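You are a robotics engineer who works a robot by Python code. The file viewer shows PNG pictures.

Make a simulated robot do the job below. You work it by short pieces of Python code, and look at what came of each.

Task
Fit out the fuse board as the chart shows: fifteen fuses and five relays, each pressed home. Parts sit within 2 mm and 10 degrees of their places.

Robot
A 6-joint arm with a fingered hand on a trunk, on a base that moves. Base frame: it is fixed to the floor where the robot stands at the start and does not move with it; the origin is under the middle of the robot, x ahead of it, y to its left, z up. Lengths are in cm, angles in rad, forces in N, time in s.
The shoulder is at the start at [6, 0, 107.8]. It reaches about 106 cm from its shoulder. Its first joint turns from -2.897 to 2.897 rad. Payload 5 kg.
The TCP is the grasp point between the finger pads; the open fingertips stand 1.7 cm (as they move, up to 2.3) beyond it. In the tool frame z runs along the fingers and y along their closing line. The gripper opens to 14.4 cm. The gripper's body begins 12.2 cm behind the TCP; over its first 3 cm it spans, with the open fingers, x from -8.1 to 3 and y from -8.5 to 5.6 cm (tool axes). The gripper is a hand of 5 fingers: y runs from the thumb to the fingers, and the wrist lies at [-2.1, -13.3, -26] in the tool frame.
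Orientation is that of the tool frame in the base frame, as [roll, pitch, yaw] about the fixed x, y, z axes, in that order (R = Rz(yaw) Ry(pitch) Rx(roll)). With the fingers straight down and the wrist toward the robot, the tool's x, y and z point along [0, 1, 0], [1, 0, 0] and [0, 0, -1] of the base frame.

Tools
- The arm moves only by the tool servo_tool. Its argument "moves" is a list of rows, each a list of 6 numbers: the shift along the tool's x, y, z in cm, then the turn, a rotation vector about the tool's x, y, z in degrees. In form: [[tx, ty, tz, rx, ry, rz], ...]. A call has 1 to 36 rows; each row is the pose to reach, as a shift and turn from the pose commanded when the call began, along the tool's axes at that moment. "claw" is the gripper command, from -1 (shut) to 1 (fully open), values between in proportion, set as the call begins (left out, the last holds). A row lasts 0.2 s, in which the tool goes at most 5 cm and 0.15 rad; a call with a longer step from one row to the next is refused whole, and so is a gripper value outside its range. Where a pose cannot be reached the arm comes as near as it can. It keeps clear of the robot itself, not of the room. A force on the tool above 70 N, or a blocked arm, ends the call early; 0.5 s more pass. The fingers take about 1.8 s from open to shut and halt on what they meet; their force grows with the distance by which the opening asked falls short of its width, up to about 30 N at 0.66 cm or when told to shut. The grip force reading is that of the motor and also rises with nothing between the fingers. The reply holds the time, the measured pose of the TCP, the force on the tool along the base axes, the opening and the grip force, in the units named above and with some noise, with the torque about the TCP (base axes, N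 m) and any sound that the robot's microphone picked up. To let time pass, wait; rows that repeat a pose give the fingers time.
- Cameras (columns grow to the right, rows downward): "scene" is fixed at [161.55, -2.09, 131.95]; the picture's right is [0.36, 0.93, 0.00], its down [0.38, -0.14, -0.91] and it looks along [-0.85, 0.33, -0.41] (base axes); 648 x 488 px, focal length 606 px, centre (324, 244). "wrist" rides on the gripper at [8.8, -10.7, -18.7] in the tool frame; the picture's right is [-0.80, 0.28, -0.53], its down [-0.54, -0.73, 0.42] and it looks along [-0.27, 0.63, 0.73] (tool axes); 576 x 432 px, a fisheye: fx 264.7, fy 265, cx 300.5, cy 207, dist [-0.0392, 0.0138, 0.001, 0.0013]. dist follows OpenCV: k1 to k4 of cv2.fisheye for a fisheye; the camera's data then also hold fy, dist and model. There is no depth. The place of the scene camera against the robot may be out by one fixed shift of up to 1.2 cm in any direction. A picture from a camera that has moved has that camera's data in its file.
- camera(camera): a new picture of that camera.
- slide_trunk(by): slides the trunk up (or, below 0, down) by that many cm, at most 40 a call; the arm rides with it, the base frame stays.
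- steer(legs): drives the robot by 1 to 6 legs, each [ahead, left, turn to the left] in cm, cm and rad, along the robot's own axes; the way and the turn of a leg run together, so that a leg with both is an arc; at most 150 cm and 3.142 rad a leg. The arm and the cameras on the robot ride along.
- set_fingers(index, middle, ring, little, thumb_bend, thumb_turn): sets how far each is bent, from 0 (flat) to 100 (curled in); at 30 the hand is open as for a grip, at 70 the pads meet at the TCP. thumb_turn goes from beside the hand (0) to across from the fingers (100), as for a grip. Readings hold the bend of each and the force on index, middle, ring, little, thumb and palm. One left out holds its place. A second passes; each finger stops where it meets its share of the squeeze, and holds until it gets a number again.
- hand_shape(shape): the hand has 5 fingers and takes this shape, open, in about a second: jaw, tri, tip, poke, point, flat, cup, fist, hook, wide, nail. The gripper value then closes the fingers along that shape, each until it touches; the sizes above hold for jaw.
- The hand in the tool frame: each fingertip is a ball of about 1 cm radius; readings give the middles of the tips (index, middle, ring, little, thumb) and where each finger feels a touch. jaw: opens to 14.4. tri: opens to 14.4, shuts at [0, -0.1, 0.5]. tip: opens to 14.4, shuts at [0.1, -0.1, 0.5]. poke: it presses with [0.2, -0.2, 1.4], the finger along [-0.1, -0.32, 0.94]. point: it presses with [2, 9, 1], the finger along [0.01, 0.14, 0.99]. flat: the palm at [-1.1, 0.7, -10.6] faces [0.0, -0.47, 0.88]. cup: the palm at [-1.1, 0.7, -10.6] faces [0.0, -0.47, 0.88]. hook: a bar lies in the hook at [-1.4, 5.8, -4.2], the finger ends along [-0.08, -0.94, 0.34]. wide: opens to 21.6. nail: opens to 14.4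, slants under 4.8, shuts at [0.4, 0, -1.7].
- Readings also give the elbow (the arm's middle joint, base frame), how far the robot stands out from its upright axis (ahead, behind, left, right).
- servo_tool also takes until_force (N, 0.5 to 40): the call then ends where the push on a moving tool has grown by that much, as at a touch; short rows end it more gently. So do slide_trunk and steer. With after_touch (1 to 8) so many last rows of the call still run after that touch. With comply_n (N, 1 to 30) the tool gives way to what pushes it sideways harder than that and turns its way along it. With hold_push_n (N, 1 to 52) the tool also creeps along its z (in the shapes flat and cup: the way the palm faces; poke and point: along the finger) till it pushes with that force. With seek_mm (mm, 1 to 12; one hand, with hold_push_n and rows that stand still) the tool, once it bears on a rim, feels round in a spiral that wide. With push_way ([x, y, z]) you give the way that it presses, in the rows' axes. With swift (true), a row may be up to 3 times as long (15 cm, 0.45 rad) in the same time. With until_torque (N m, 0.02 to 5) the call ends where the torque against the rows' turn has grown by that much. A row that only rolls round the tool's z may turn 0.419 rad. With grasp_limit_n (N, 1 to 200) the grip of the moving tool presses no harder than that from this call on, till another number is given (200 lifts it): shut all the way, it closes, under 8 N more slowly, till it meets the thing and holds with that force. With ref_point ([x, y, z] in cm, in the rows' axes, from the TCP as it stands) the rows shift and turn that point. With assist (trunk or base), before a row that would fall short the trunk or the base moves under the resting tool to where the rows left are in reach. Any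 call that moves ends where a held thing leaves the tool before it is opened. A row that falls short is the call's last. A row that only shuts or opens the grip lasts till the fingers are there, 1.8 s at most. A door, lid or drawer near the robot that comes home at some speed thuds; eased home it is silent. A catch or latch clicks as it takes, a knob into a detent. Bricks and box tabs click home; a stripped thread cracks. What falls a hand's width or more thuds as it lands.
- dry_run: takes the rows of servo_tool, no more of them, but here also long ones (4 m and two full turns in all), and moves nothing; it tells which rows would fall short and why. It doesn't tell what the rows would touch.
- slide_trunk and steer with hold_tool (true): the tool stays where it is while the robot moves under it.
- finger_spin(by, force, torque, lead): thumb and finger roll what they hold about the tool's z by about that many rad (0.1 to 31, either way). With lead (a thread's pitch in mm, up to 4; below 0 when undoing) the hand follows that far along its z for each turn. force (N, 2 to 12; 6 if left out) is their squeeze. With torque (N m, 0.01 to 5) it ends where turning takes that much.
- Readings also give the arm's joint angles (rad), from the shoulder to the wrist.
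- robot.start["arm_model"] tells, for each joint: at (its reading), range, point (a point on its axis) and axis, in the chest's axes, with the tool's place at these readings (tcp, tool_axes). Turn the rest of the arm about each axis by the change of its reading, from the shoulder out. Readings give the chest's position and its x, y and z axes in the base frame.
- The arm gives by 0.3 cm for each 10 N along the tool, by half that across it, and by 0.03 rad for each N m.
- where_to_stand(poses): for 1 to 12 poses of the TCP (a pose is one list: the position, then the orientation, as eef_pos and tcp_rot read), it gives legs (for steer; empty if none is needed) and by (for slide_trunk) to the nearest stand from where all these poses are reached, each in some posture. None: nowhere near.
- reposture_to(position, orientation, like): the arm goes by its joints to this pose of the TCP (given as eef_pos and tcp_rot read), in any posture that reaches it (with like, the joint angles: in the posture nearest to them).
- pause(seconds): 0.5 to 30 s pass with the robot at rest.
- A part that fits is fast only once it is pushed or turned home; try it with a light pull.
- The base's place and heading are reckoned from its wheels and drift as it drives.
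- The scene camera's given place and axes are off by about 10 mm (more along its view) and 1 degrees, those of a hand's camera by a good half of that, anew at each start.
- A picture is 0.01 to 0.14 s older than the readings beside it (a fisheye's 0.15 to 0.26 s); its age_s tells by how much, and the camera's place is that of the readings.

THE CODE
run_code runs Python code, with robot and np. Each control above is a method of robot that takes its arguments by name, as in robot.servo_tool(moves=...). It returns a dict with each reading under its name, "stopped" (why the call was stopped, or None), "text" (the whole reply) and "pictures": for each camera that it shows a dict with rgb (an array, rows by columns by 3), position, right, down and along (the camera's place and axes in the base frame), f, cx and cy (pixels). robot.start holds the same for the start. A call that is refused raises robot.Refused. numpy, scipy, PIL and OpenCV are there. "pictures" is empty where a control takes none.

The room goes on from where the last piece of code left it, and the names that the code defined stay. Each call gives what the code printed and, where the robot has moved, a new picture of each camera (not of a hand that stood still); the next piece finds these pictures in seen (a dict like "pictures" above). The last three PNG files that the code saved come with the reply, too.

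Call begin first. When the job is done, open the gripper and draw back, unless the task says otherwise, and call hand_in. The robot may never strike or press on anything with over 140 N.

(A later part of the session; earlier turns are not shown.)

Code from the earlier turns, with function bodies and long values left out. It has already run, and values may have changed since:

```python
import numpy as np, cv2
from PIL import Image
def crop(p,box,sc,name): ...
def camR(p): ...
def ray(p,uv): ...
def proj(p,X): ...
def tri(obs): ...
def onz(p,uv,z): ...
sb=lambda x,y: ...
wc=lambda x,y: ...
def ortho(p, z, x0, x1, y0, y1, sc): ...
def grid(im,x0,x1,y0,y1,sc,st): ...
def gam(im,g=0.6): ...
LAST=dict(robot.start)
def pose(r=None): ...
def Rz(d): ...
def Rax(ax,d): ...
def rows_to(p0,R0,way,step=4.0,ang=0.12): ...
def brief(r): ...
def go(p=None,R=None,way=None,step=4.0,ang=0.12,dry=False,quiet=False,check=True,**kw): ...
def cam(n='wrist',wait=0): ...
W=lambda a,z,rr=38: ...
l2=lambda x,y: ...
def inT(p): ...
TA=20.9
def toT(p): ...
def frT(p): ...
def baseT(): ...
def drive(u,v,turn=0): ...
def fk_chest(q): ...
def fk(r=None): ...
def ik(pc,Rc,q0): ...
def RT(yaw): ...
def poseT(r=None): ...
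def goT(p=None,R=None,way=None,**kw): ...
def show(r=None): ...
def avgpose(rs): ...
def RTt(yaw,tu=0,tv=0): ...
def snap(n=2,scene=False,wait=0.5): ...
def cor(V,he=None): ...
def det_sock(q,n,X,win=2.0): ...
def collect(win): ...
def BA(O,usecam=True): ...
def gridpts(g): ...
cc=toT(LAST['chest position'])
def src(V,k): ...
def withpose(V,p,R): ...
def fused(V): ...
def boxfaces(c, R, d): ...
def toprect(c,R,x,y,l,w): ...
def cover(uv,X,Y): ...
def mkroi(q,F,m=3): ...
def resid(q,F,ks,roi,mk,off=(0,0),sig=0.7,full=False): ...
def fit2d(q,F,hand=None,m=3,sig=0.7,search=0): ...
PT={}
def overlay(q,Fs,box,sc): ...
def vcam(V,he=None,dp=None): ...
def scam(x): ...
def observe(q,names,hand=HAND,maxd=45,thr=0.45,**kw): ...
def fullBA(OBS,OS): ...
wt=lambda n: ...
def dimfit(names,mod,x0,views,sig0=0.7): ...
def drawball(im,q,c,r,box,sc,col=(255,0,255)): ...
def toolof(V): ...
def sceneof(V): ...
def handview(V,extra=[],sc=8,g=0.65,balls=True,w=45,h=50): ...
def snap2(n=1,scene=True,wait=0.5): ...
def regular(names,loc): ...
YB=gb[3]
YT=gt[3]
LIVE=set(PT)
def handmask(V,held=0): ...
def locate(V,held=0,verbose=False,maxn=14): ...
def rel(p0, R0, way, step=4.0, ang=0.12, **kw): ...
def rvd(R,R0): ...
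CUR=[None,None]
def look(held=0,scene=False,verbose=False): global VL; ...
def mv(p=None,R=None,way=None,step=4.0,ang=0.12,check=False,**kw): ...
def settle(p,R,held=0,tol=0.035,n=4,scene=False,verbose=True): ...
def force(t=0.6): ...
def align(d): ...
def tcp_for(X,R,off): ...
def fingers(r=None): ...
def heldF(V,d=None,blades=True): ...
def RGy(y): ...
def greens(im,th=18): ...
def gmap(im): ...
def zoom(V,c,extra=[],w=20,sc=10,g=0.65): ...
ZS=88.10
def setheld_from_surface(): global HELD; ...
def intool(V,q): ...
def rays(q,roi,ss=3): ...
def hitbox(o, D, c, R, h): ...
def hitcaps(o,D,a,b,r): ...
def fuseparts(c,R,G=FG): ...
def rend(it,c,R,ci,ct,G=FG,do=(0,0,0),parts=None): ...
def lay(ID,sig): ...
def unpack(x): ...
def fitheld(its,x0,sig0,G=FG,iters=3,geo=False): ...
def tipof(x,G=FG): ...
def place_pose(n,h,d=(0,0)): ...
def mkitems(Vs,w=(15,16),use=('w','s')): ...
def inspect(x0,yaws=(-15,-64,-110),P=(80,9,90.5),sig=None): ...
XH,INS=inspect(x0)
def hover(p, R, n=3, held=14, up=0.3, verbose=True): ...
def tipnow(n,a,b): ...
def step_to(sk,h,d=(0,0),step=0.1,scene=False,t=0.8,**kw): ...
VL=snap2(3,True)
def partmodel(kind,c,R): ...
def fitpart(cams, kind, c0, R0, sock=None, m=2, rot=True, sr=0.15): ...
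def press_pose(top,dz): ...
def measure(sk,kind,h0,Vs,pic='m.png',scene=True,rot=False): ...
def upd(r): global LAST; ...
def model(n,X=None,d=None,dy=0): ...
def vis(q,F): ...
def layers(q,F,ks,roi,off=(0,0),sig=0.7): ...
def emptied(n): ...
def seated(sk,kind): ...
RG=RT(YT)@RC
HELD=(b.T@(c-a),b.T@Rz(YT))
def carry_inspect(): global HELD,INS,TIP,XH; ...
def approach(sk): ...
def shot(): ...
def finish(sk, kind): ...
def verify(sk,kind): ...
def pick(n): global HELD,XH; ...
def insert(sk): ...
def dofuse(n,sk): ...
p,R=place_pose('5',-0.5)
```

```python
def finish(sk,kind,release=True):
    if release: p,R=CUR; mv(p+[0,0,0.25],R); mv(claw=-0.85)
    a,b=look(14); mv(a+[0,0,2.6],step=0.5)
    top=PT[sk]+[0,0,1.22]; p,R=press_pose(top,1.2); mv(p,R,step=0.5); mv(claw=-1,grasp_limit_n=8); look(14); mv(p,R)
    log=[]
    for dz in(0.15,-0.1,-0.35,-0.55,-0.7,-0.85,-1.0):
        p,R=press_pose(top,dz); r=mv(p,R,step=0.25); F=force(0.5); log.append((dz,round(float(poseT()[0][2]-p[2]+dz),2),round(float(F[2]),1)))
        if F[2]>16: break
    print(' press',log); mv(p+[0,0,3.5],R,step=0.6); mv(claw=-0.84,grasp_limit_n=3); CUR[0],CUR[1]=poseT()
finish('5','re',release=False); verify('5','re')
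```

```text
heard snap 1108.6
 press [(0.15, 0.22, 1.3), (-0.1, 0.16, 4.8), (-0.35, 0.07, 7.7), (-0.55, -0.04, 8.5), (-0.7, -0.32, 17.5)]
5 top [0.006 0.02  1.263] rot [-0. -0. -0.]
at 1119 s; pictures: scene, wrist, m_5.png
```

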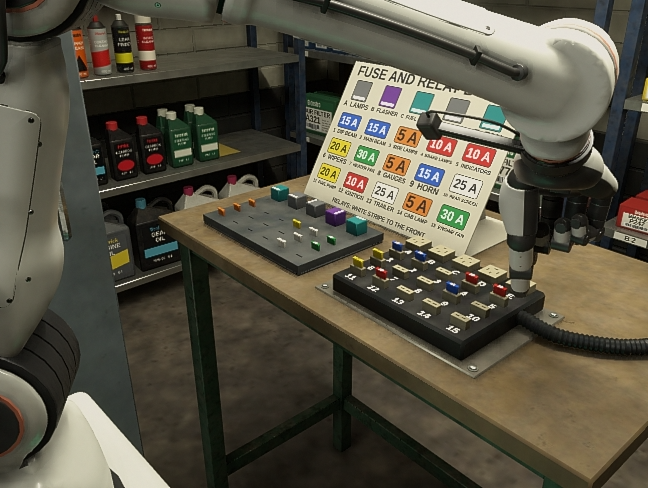

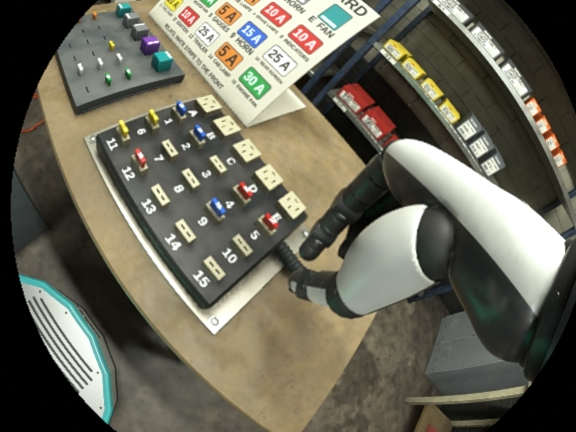

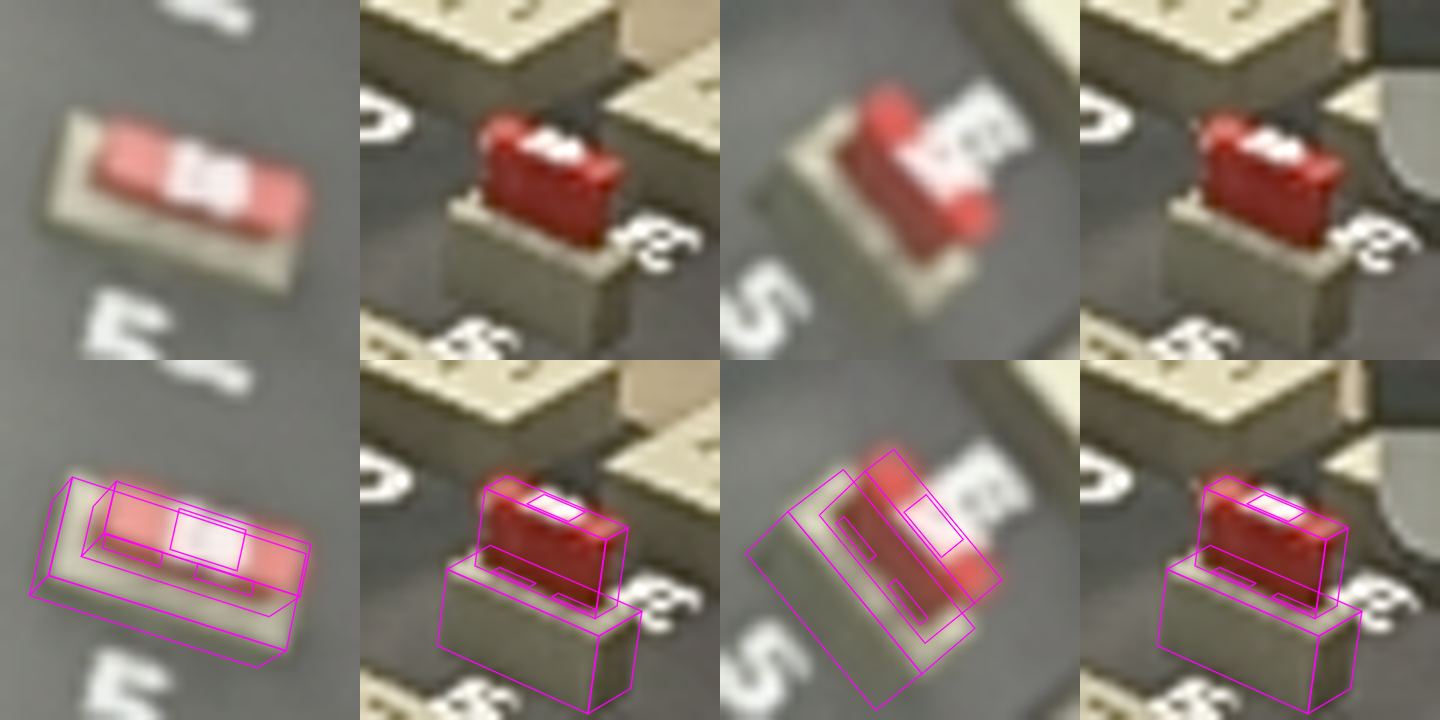

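```python
import inspect as _i
def pick(n):
    global HELD,XH
    X=PT[n]; LIVE.discard(n); g=tcp_for(X,RG,[0.12,0.0,0.55])
    z=max(CUR[0][2],96); mv(way=[(CUR[0]*[1,1,0]+[0,0,z],CUR[1]),(g*[1,1,0]+[0,0,96],RG),(g+[0,0,2.5],RG)],check=True,claw=-0.84,grasp_limit_n=3)
    hover(g+[0,0,1.5],RG,2,held=0,verbose=False)
    tg=g+[0,0,-0.02]
    for i in range(10):
        mv(way=[(tg+[0,0,0.35],RG),(tg,RG)],step=0.3); F=force(0.6); keep=list(CUR); a,b=look(); e=Rz(-YT)@(a-g); CUR[0],CUR[1]=keep
        nail=max(LAST['finger forces'][k] for k in(0,4))
        if abs(e[0])<0.09 and abs(e[1])<0.05 and (e[2]<0.01 or (nail>0.4 and e[2]<0.05)) and F[2]<2.2: break
        CUR[0]=CUR[0]+0.5*(a-g)*[1,1,0]
        if F[2]>=2.2: tg=tg+[0,0,0.03]
        elif e[2]>=0.01 and F[2]<0.7: tg=tg-[0,0,0.04]
    print(n,'at fuse',i,e.round(2),F.round(1),nail,len(VL['O']),round(VL.get('rms',9),2))
    assert i<9,'not placed'
    HELD=(b.T@(X-a), b.T@Rz(YT)); p0=keep[0].copy(); CUR[0]=p0.copy()
    r=mv(claw=-1,grasp_limit_n=2.5)
    ff=[r['finger forces'][k] for k in(0,4)]
    if min(ff)<0.8: force(0.5); ff=[LAST['finger forces'][k] for k in(0,4)]
    print(' shut',HELD[0].round(2),fingers()); assert min(ff)>0.8,'no grip'
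    s=np.array([0,-0.6,0])
    r=mv(way=[(p0+[0,0,0.45],RG),(p0+[0,0,0.95],RG),(p0+s*0.5+[0,0,1.0],RG),(p0+s+[0,0,0.95],RG)]+[(p0+s+[0,0,z],RG) for z in(0.7,0.5,0.3,0.15,0.05)],step=0.6)
    F=force(0.6); a,b=look(14)
    for k in range(2):
        if a[2]<90.0: break
        mv([a[0],a[1],89.87],step=0.15); F=force(0.6); a,b=look(14)
    print(' stood',r['stopped'],a[2].round(2),F.round(1),fingers())
    c=a+b@np.array([HELD[0][0],HELD[0][1],0.6]); c[2]=ZS+1.85; HELD=(b.T@(c-a),b.T@Rz(YT))
    r=mv(a+[0,0,0.8],step=0.4); r=mv(claw=-1,grasp_limit_n=5); force(0.5); print(' up',HELD[0].round(2),fingers())
    ff=[LAST['finger forces'][k] for k in(0,4)]; assert min(ff)>2,'lost'
    look(14,True); emptied(n)
    Image.fromarray(np.hstack([zoom(VL,CUR[0]-[0,0,1]),zoom(VL,CUR[0]-[0,0,1],[heldF(VL)])])).save('pick.png')
    XH=np.r_[HELD[0],2*np.radians([6,0,-5]),0.19,0.8,0.55,0.06,-1.05,0.39]
mv(way=[(CUR[0]*[1,1,0]+[0,0,97],RG),([16.5,11.4,96],RG),([16.5,11.4,92],RG)],check=True); look(0,True,True)
print(LAST['elbow'],toT(LAST['elbow']))
_,_,pts=fk_chest(LAST['joint angles']); Cn=Rz(-TA)@np.array(LAST['chest axes']).T; print((pts@Cn.T+toT(LAST['chest position'])).round(1))
q=sceneof(VL); im=gam(q['rgb'],0.7).copy()
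for z in np.arange(60,135,3):
    k=proj(q,[5.5,-9.2,z])[0]; cv2.circle(im,(int(k[0]),int(k[1])),1,(255,0,255),-1)
Image.fromarray(im[:330,:400]).resize((1200,990),Image.LANCZOS).save('a.png')
```

```text
n 5 rms 0.09 dp [-0.008  0.006 -0.164] [-0.006 -0.015  0.025]
[99.04, -7.88, 131.82] [ 44.576 -30.826 131.82 ]
[[ 51.3 -37.9  80.4]
 [ 51.3 -37.9  97.6]
 [ 50.  -36.6 108. ]
 [ 44.4 -30.7 131.7]
 [ 35.1 -20.9 129.6]
 [ 17.7  -2.6 117.7]
 [ 18.    1.7 112.2]]
at 1124 s; pictures: scene, wrist, a.png
```

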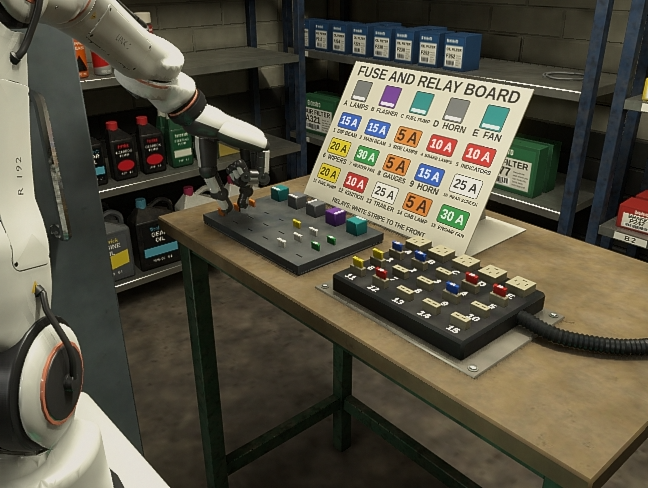

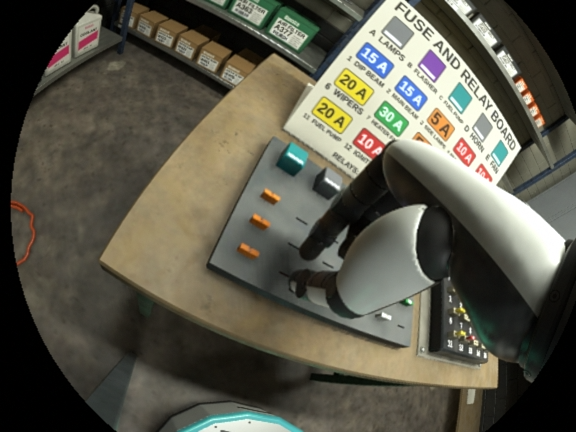

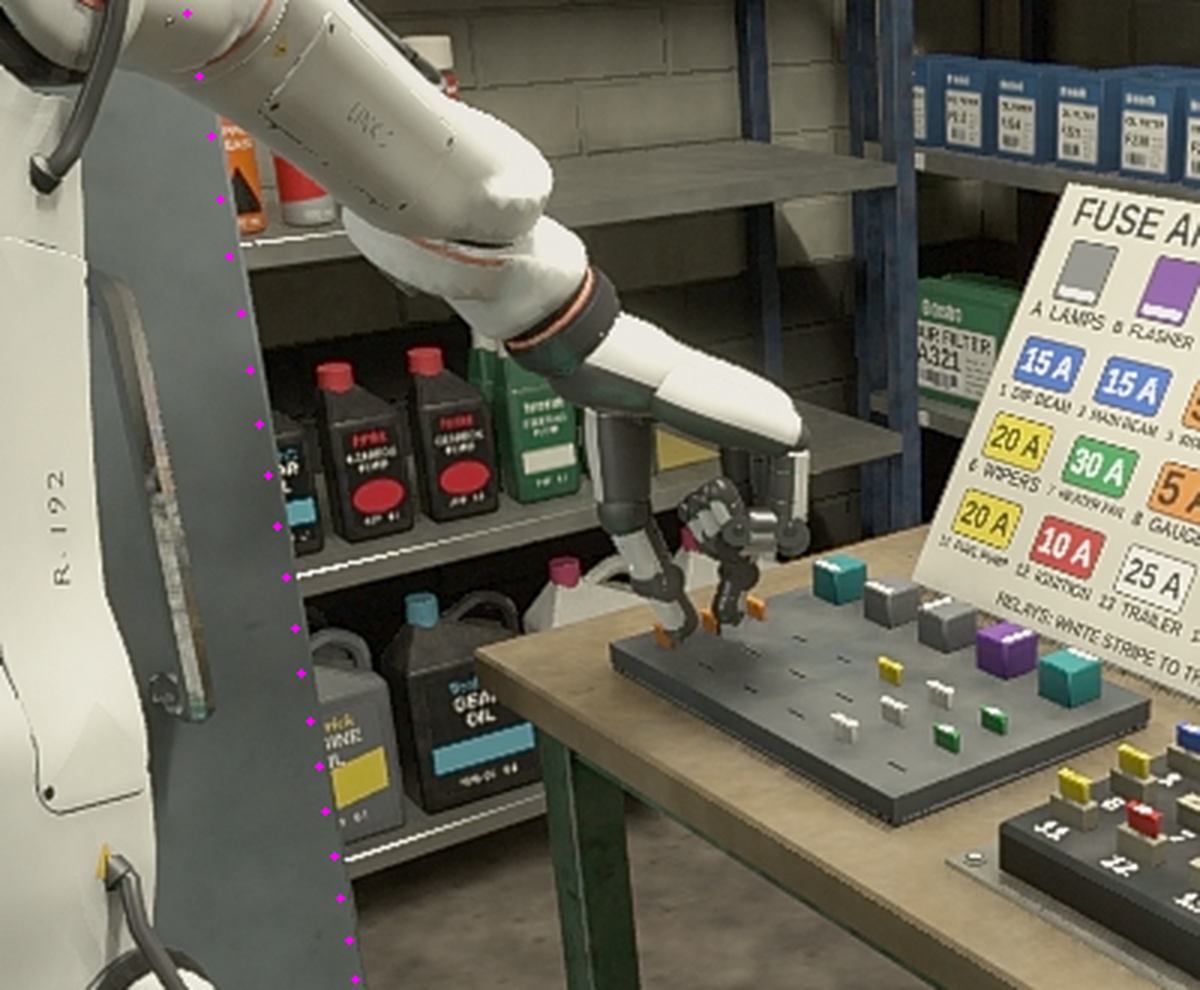

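```python
CH=[]
def snap2(n=1,scene=True,wait=0.5):
    global cc
    V=snap(n,scene,wait); CH.append(toT(LAST['chest position']))
    z=CH[-1][2]; zs=[c[2] for c in CH[-6:] if abs(c[2]-z)<0.2]; cc=np.r_[cc[:2],np.mean(zs)]
    V['fp'],V['fR']=fused(V); V['dp']=np.zeros(6); return V
print(cc,toT(LAST['chest position']))
for i in range(3): mv(CUR[0]+[0.3,0,0]); look(0,False,True); print(cc)
dofuse('or0','14')
```

```text
[ 51.464 -43.904  98.06 ] [ 51.27  -43.937  97.56 ]
n 6 rms 0.10 dp [0.033 0.028 0.025] [-0.007 -0.029  0.015]
[ 51.464 -43.904  97.56 ]
n 6 rms 0.09 dp [0.013 0.01  0.037] [ 0.005 -0.026 -0.003]
[ 51.464 -43.904  97.56 ]
n 6 rms 0.07 dp [0.017 0.033 0.031] [-0.    -0.029  0.013]
[ 51.464 -43.904  97.56 ]
or0 at fuse 0 [-0.03 -0.   -0.02] [0.5 0.2 1.8] 1.1 3 0.1
 shut [0.09 0.   0.53] gap 0.41 gf 2.3 ff [2.1, 2.7] tips [ 0.27  0.88  0.6  -0.03 -1.44  0.35] touch [[0.17, 0.09, 0.7], [0.19, -0.78, 0.91]]
 stood None 89.92 [0.3 0.  0. ] gap 0.47 gf 2.8 ff [1.5, 1.5] tips [ 0.19  0.86  0.59  0.11 -1.26  0.3 ] touch [[0.2, 0.12, 0.4], [0.09, -0.25, 0.35]]
 up [ 0.09  0.02 -0.03] gap 0.10 gf 4.6 ff [3.6, 3.6] tips [ 0.25  0.88  0.6   0.09 -1.21  0.43] touch [[0.2, 0.07, 0.39], [0.12, -0.3, 0.3]]
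 carried None gap 0.10 gf 5.1 ff [3.8, 3.8] tips [ 0.25  0.88  0.6   0.09 -1.21  0.43] touch [[0.14, 0.07, 0.31], [0.17, -0.25, 0.31]]
held [ 0.222 -0.039 -0.121] [ 6.575 -0.033 -4.629] tip [ 0.212 -0.244  1.667] [ 0.201  0.719  0.524  0.098 -1.141  0.368] [-0.003  0.01  -0.022 -0.027  0.012  0.013  0.036  0.045  0.013  0.001]
gap 0.10 gf 4.8 ff [3.8, 3.8] tips [ 0.25  0.88  0.6   0.09 -1.21  0.43] touch [[0.25, 0.12, 0.43], [0.1, -0.23, 0.33]]
hover bias [-0.003  0.044 -0.018] [0.021 0.041 0.04 ] [ 0.13  0.04 -0.01] 13 0.12
  h 0.22 [ 0.01 -0.03  0.26] [-0.2 -0.1 -0.2] [3.7, 3.6]
  h 0.09 [-0.01  0.01  0.14] [ 0.2 -0.6  0.8] [3.4, 3.8]
  h -0.04 [ 0.05 -0.04  0.07] [-0.2  0.2  2.1] [3.8, 3.7]
  h -0.24 [ 0.04  0.01 -0.13] [ 0.2 -1.5  4.2] [12.1, 13.8]
  h -0.42 [ 0.01 -0.   -0.16] [ 0.4 -1.3  5.4] [12.4, 14.1]
  h -0.60 [ 0.09  0.01 -0.26] [ 0.7 -1.1  7. ] [12.6, 14.6]
  h -0.78 [ 0.08 -0.02 -0.35] [ 0.9 -0.7  8.9] [13.0, 13.9]
  heard snap 1182.2
  h -0.96 [ 0.05  0.03 -0.73] [ 1.3 -3.  15.1] [15.2, 18.7]
 press [(0.15, 0.18, 0.9), (-0.1, 0.07, 3.3), (-0.35, -0.08, 6.8), (-0.55, -0.13, 10.0), (-0.7, -0.08, 12.1), (-0.85, -0.35, 22.6)]
14 top [ 0.006 -0.012  1.22 ] rot [-0.   0.  -0.1]
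at 1206 s; pictures: scene, wrist, pick.png, held.png, m_14.png
```

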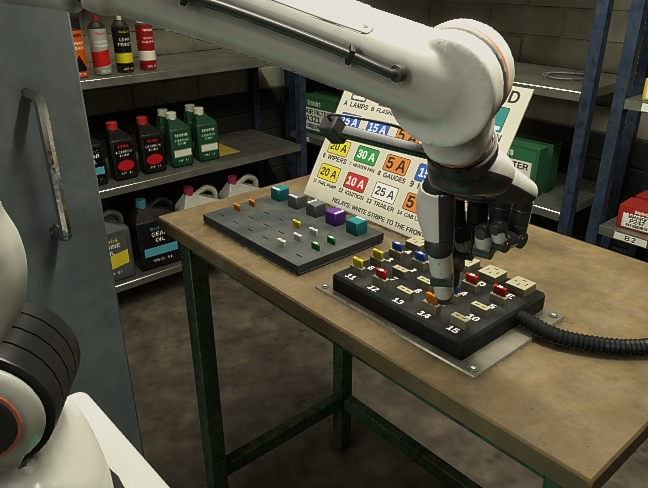

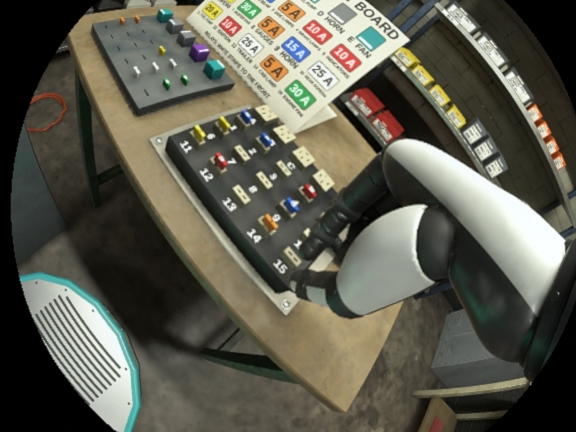

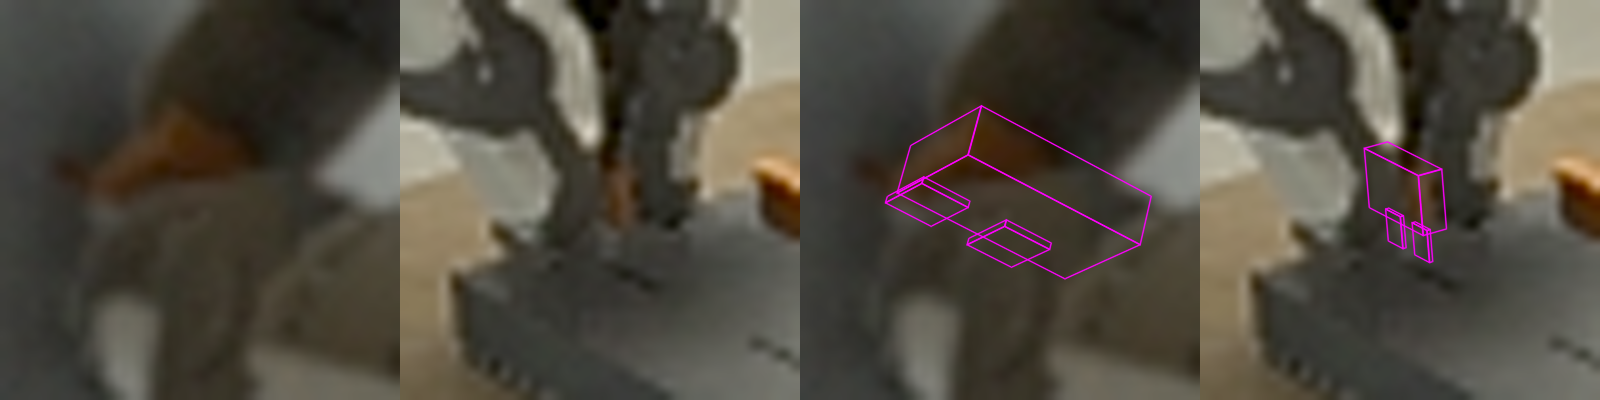

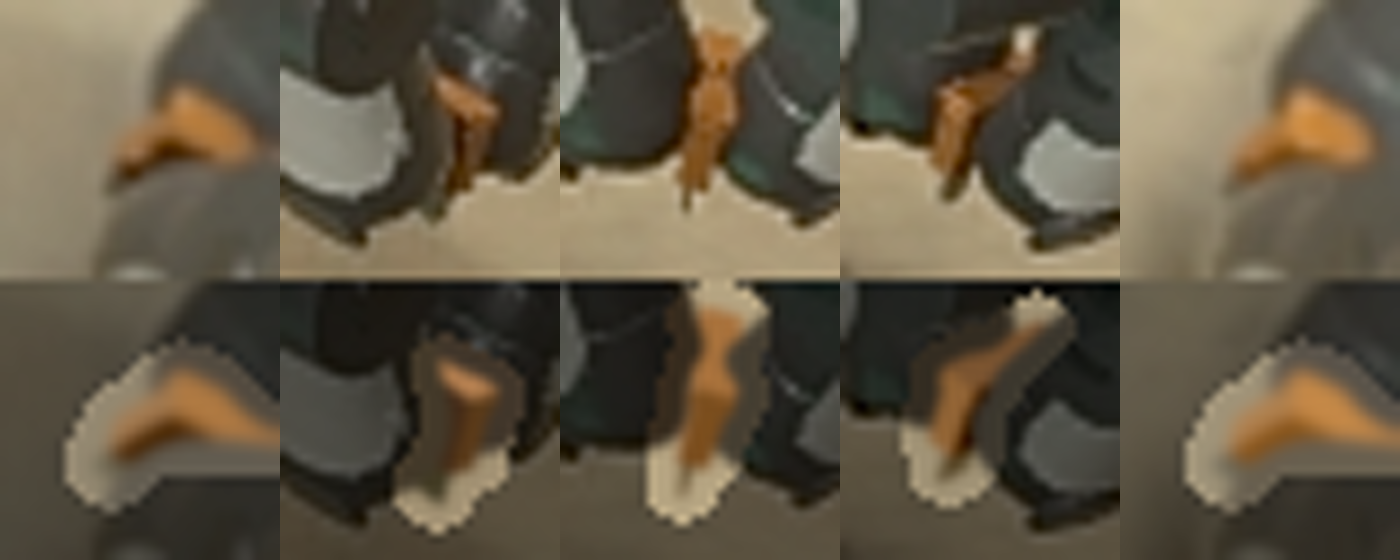

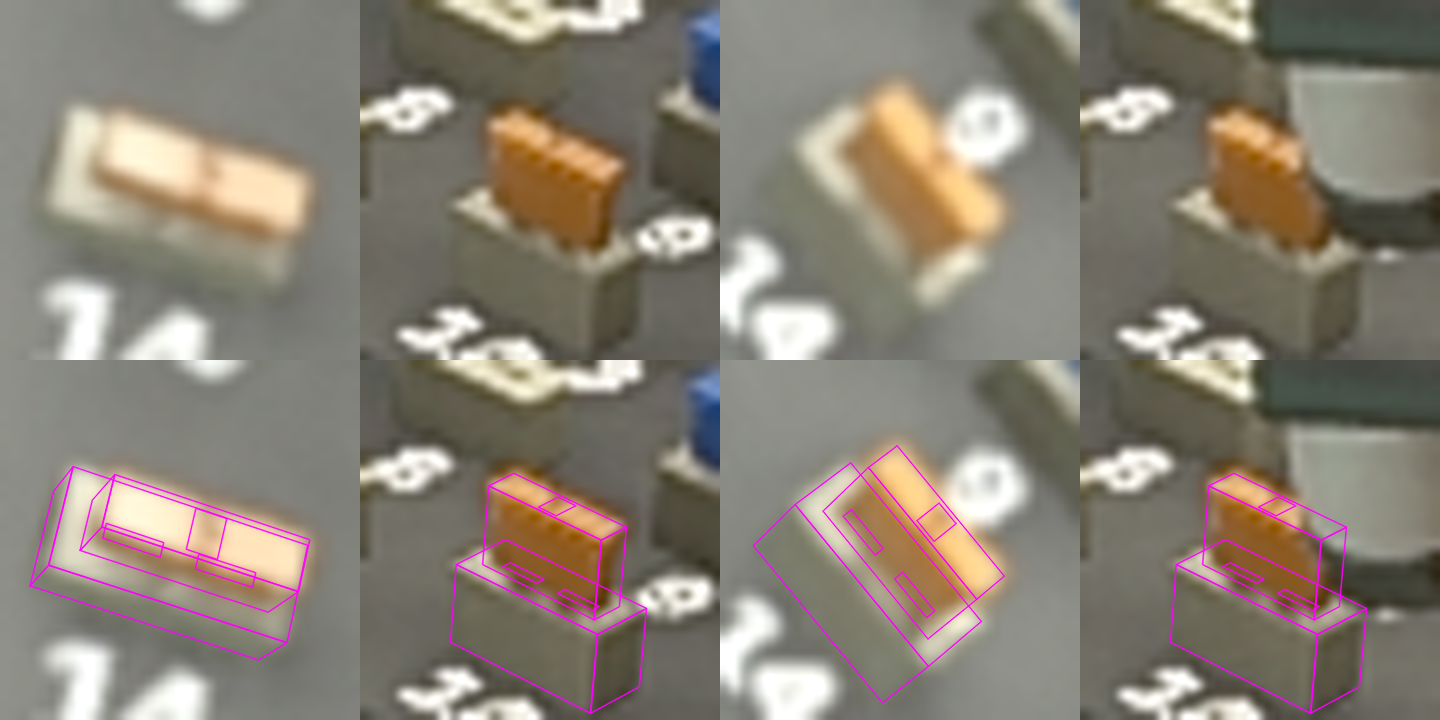

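```python
dofuse('or1','8')
dofuse('or2','3')
```

```text
or1 at fuse 0 [-0.04  0.01  0.01] [-0.  -0.3  0.9] 0.8 6 0.1
 shut [ 0.08 -0.    0.56] gap 0.47 gf 2.2 ff [2.3, 2.3] tips [ 0.13  1.04  0.53  0.02 -1.14  0.4 ] touch [[0.05, 0.22, 0.46], [0.16, -0.31, 0.45]]
 stood None 89.95 [-0.   0.   0.8] gap 0.23 gf 2.5 ff [1.5, 1.5] tips [ 0.27  1.01  0.58  0.02 -1.14  0.4 ] touch [[0.12, 0.31, 0.42], [0.11, -0.21, 0.16]]
 up [0.08 0.01 0.  ] gap 0.21 gf 5.4 ff [4.6, 4.6] tips [ 0.21  0.99  0.61  0.16 -1.07  0.4 ] touch [[0.16, 0.17, 0.3], [0.13, -0.23, 0.31]]
 carried None gap 0.21 gf 5.0 ff [4.5, 4.6] tips [ 0.21  0.99  0.61  0.16 -1.07  0.4 ] touch [[0.21, 0.39, 0.33], [0.07, -0.15, 0.34]]
held [ 0.22  -0.01  -0.033] [ 4.532  0.038 -3.686] tip [ 0.216 -0.152  1.761] [ 0.203  0.808  0.519  0.072 -1.103  0.382] [-0.007 -0.006 -0.024 -0.051  0.013  0.023  0.008  0.028  0.006  0.023]
gap 0.11 gf 5.2 ff [4.4, 4.1] tips [ 0.22  0.96  0.65  0.1  -1.25  0.39] touch [[0.12, 0.23, 0.32], [0.16, -0.29, 0.24]]
hover bias [ 0.124 -0.007 -0.021] [0.025 0.013 0.026] [-0.05 -0.22 -0.15] 12 0.14
  h 0.22 [0.02 0.03 0.26] [-0.4  0.4 -0.1] [4.9, 4.6]
  h 0.09 [0.07 0.01 0.1 ] [-0.1 -0.4  0.1] [4.5, 5.0]
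  h -0.04 [ 0.05  0.04 -0.  ] [ 0.2 -1.1  1.6] [4.5, 5.4]
  h -0.17 [ 0.03 -0.06 -0.07] [-0.2  0.3  1.9] [5.0, 4.8]
  h -0.37 [ 0.01  0.02 -0.17] [ 0.3 -1.1  5.1] [12.6, 14.2]
  h -0.55 [ 0.01  0.04 -0.26] [ 0.2 -1.5  6.4] [12.6, 14.8]
  h -0.73 [ 0.02  0.05 -0.34] [ 0.7 -2.4  8. ] [12.6, 15.4]
  h -0.91 [ 0.01  0.06 -0.44] [ 0.6 -3.3  9.5] [12.5, 16.3]
  heard snap 1266.4
  h -1.09 [ 0.07  0.1  -0.81] [-0.8 -4.9 15.2] [13.3, 22.6]
 press [(0.15, 0.12, 0.0), (-0.1, 0.05, 2.6), (-0.35, -0.13, 5.9), (-0.55, 0.07, 8.1), (-0.7, -0.16, 19.6)]
8 top [ 0.075 -0.031  1.19 ] rot [-0.1 -0.  -0.1]
or2 at fuse 1 [-0.01  0.05  0.01] [-0.1  0.2 -0. ] 0.0 11 0.1
 shut [ 0.11 -0.04  0.56] gap 0.00 gf 2.5 ff [2.8, 2.8] tips [ 0.19  1.07  0.59  0.02 -1.24  0.47] touch [[0.16, 0.32, 0.67], [0.08, -0.12, 0.56]]
 stood None 89.97 [-0.5 -0.7  2. ] gap 0.00 gf 2.6 ff [2.3, 3.1] tips [ 0.19  1.07  0.59  0.02 -1.24  0.47] touch [[0.11, 0.25, 0.26], [0.13, -0.24, 0.63]]
 up [ 0.11 -0.03  0.01] gap 0.00 gf 4.8 ff [5.0, 5.2] tips [ 0.24  0.94  0.61  0.   -1.11  0.38] touch [[0.11, 0.34, 0.4], [0.08, -0.19, 0.45]]
 carried None gap 0.00 gf 4.8 ff [5.1, 5.3] tips [ 0.24  0.94  0.61  0.13 -1.08  0.44] touch [[0.09, 0.29, 0.47], [0.16, -0.26, 0.46]]
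held [ 0.118  0.067 -0.023] [ 6.135 -0.089 -4.575] tip [ 0.108 -0.125  1.767] [ 0.16   0.838  0.546  0.043 -1.039  0.412] [-0.005  0.005 -0.029 -0.036  0.023 -0.007  0.036  0.04   0.     0.003]
gap 0.00 gf 5.1 ff [4.9, 5.1] tips [ 0.24  0.94  0.61 -0.04 -1.14  0.4 ] touch [[0.2, 0.21, 0.39], [0.05, -0.23, 0.41]]
hover bias [-0.013  0.029  0.071] [0.009 0.016 0.038] [-0.1   0.02  0.29] 14 0.17
  h 0.22 [0.05 0.06 0.22] [ 0.7 -0.  -0.3] [4.8, 5.0]
  h 0.09 [0.09 0.02 0.11] [0.1 0.4 0.5] [5.0, 4.7]
  h -0.04 [0.06 0.04 0.  ] [-0.2  0.3  1.4] [4.9, 4.8]
  h -0.17 [ 0.03  0.03 -0.09] [ 0.2 -0.   2.2] [5.0, 4.8]
  h -0.37 [ 0.04  0.06 -0.2 ] [-0.1 -1.2  4.5] [13.5, 14.9]
  h -0.55 [ 0.04  0.03 -0.24] [ 0.1 -0.1  6.5] [14.6, 14.5]
  h -0.73 [ 0.06  0.07 -0.27] [-0.2 -1.2  8.6] [13.8, 15.1]
  heard snap 1349.7
  h -0.91 [ 0.    0.12 -0.77] [-0.7 -2.2 12.3] [14.0, 18.0]
 press [(0.15, 0.21, 0.4), (-0.1, 0.05, 2.7), (-0.35, -0.01, 6.1), (-0.55, -0.05, 8.3), (-0.7, -0.23, 15.7), (-0.85, -0.33, 25.1)]
3 top [-0.006  0.005  1.198] rot [ 0. -0. -0.]
at 1374 s; pictures: scene, wrist, pick.png, held.png, m_3.png
```

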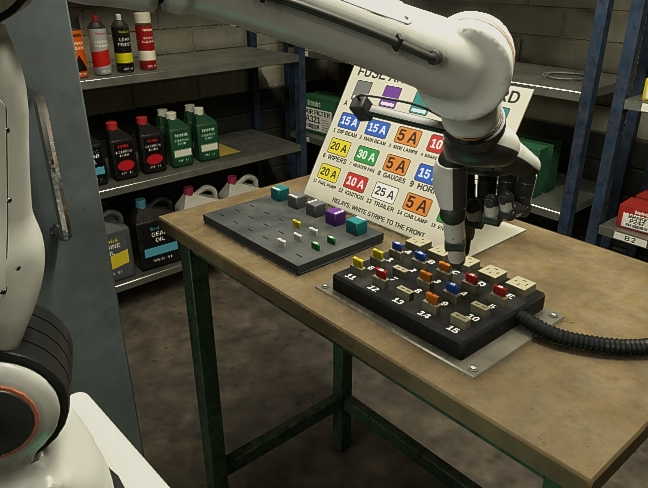

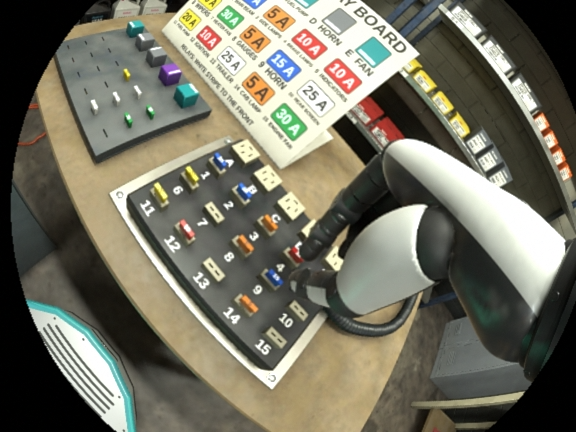

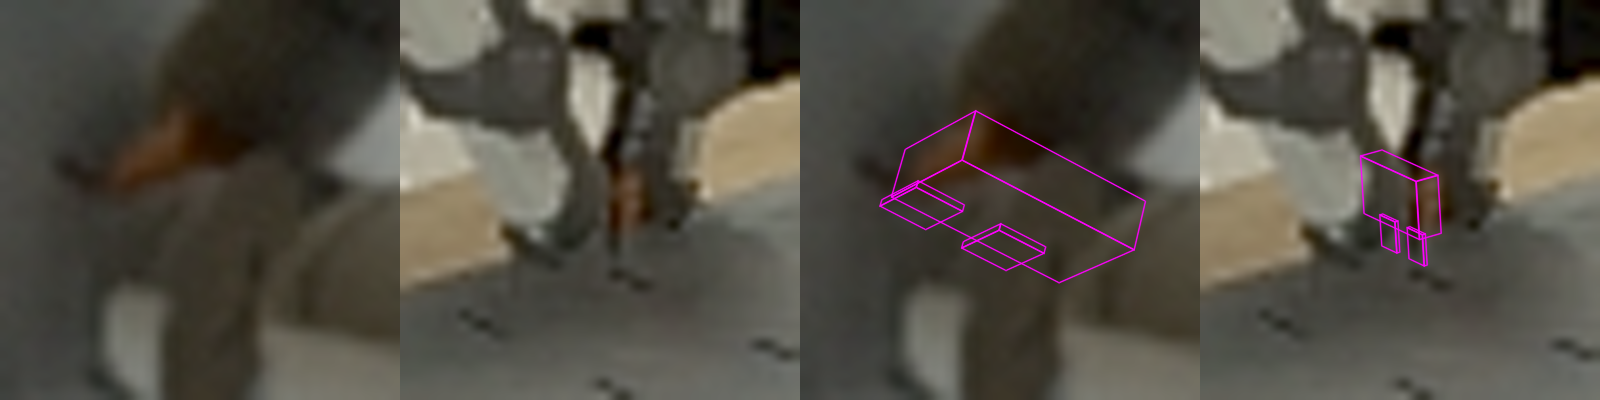

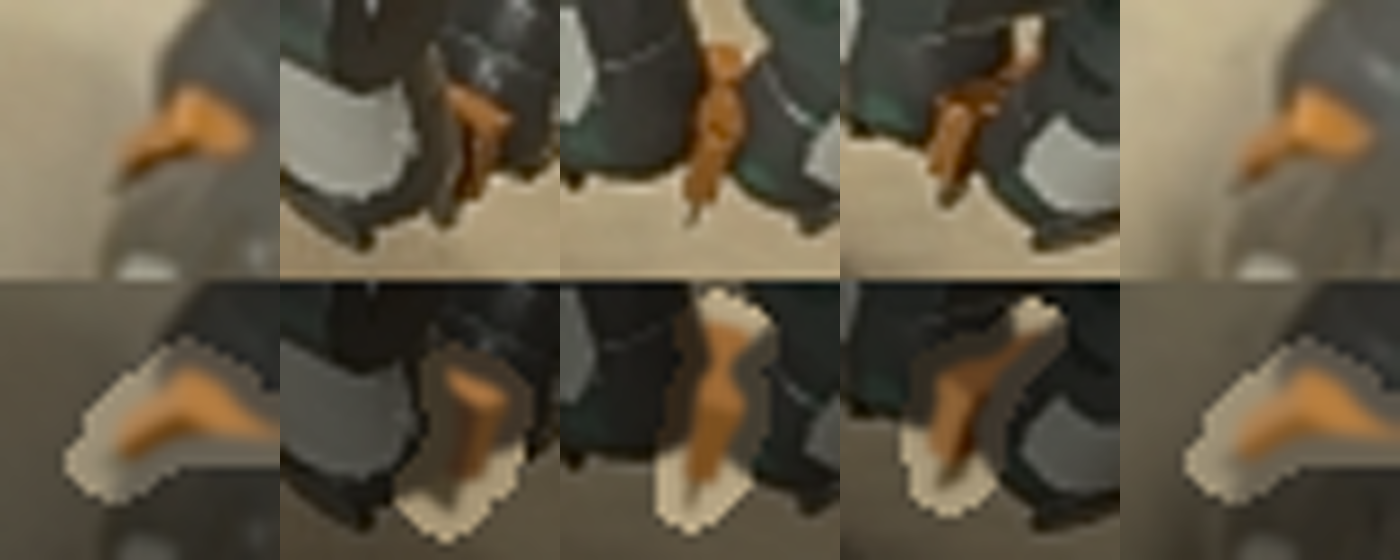

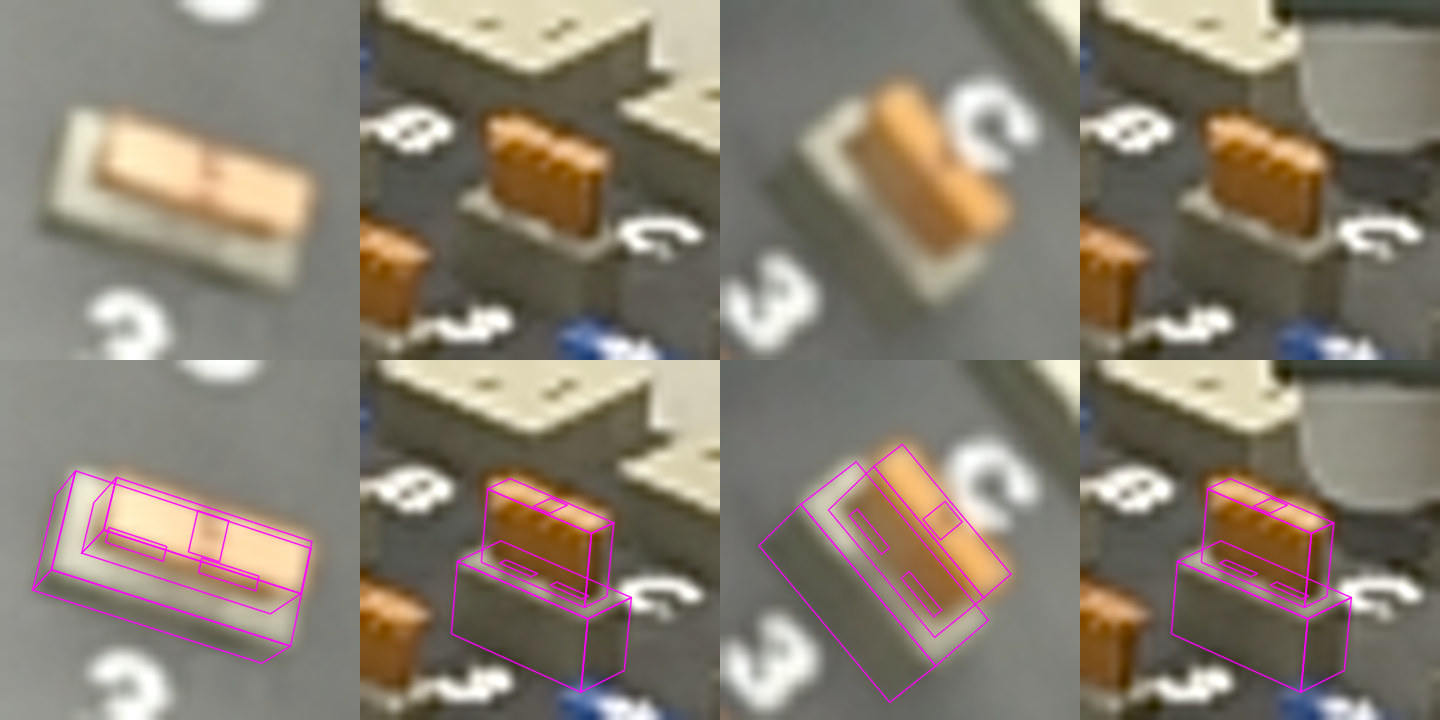

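```python
pick('wh0'); carry_inspect()
```

```text
wh0 at fuse 0 [ 0.03  0.04 -0.  ] [-0.5 -0.1  0.5] 0.1 14 0.13
 shut [ 0.15 -0.05  0.54] gap 0.00 gf 2.5 ff [6.0, 4.7] tips [ 0.2   0.65  0.59 -0.03 -1.5   0.51] touch [[0.22, -0.1, 0.66], [-0.04, -0.7, 0.69]]
 stood None 90.45 [ 4.  -0.8 33.6] gap 0.00 gf 2.9 ff [38.0, 0.0] tips [ 0.35  0.3   0.5  -0.02 -1.2   0.6 ] touch [[0.23, 0.26, 1.11], None]
 up [ 0.15 -0.04  0.5 ] gap 0.00 gf 5.2 ff [30.6, 0.0] tips [ 0.35  0.3   0.5  -0.07 -1.06  0.45] touch [[0.21, 0.14, 0.96], None]
Traceback (most recent call last):
  File "code71", line 2, in <module>
    pick('wh0'); carry_inspect()
    ~~~~^^^^^^^
  File "code68", line 32, in pick
    ff=[LAST['finger forces'][k] for k in(0,4)]; assert min(ff)>2,'lost'
                                                        ^^^^^^^^^
AssertionError: lost
at 1402 s; pictures: scene, wrist
```

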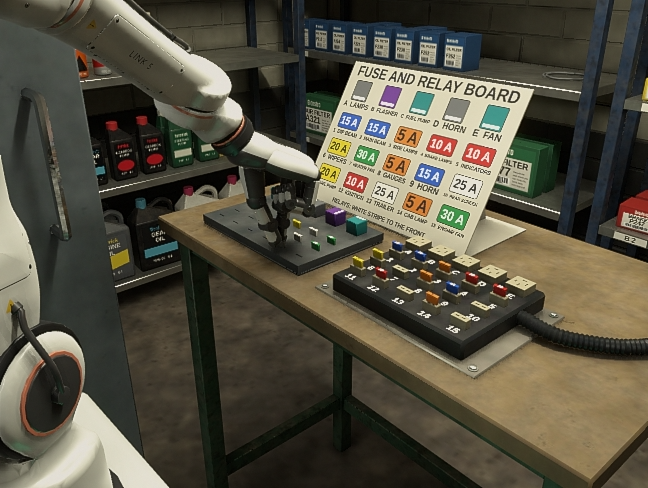

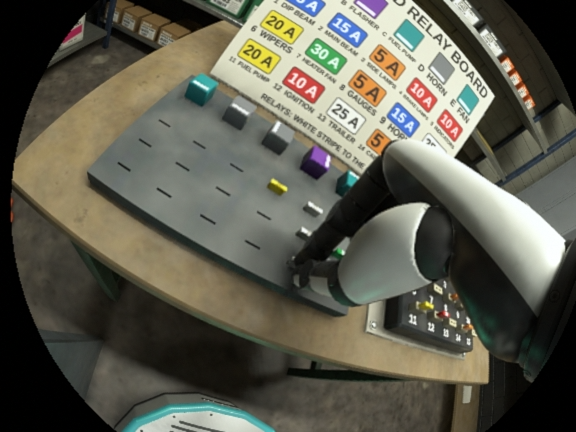

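```python
CUR[0],CUR[1]=poseT()
for dz in(0.7,0.7,0.7,1.5):
    r=mv(CUR[0]+[0,0,dz],step=0.35); print(force(0.5),fingers())
r=mv(claw=-0.84,grasp_limit_n=3); look(0,True,True)
mv([36,12,94],RG); V=snap2(2,True); CUR[0],CUR[1]=locate(V,0,True)
Image.fromarray(np.vstack([zoom(V,PT['wh0'],w=35,sc=10),zoom(V,PT['wh0'],[model(n) for n in('wh0','wh1','gr1','s_gr0','s_ye0')],w=35,sc=10)])).save('a.png')
```

```text
[-0.91   0.476  8.88 ] gap 0.00 gf 5.1 ff [20.4, 0.0] tips [ 0.29  0.36  0.48 -0.11 -1.    0.51] touch [[0.09, 0.19, 1.03], None]
[-0.65 -0.02 -0.16] gap 0.00 gf 5.0 ff [0.1, 0.1] tips [ 0.24  0.67  0.61 -0.07 -0.93  0.54] touch None
[-0.34   0.119 -0.01 ] gap 0.00 gf 5.4 ff [0.0, 0.0] tips [ 0.33  0.34  0.45 -0.04 -1.28  0.47] touch None
[ 0.031 -0.087  0.13 ] gap 0.00 gf 5.2 ff [0.0, 0.0] tips [ 0.33  0.34  0.45 -0.04 -1.28  0.47] touch None
n 14 rms 0.14 dp [-0.039  0.029  0.082] [0.009 0.004 0.009]
n 14 rms 0.12 dp [0.009 0.025 0.029] [0.006 0.012 0.008]
at 1416 s; pictures: scene, wrist, a.png
```

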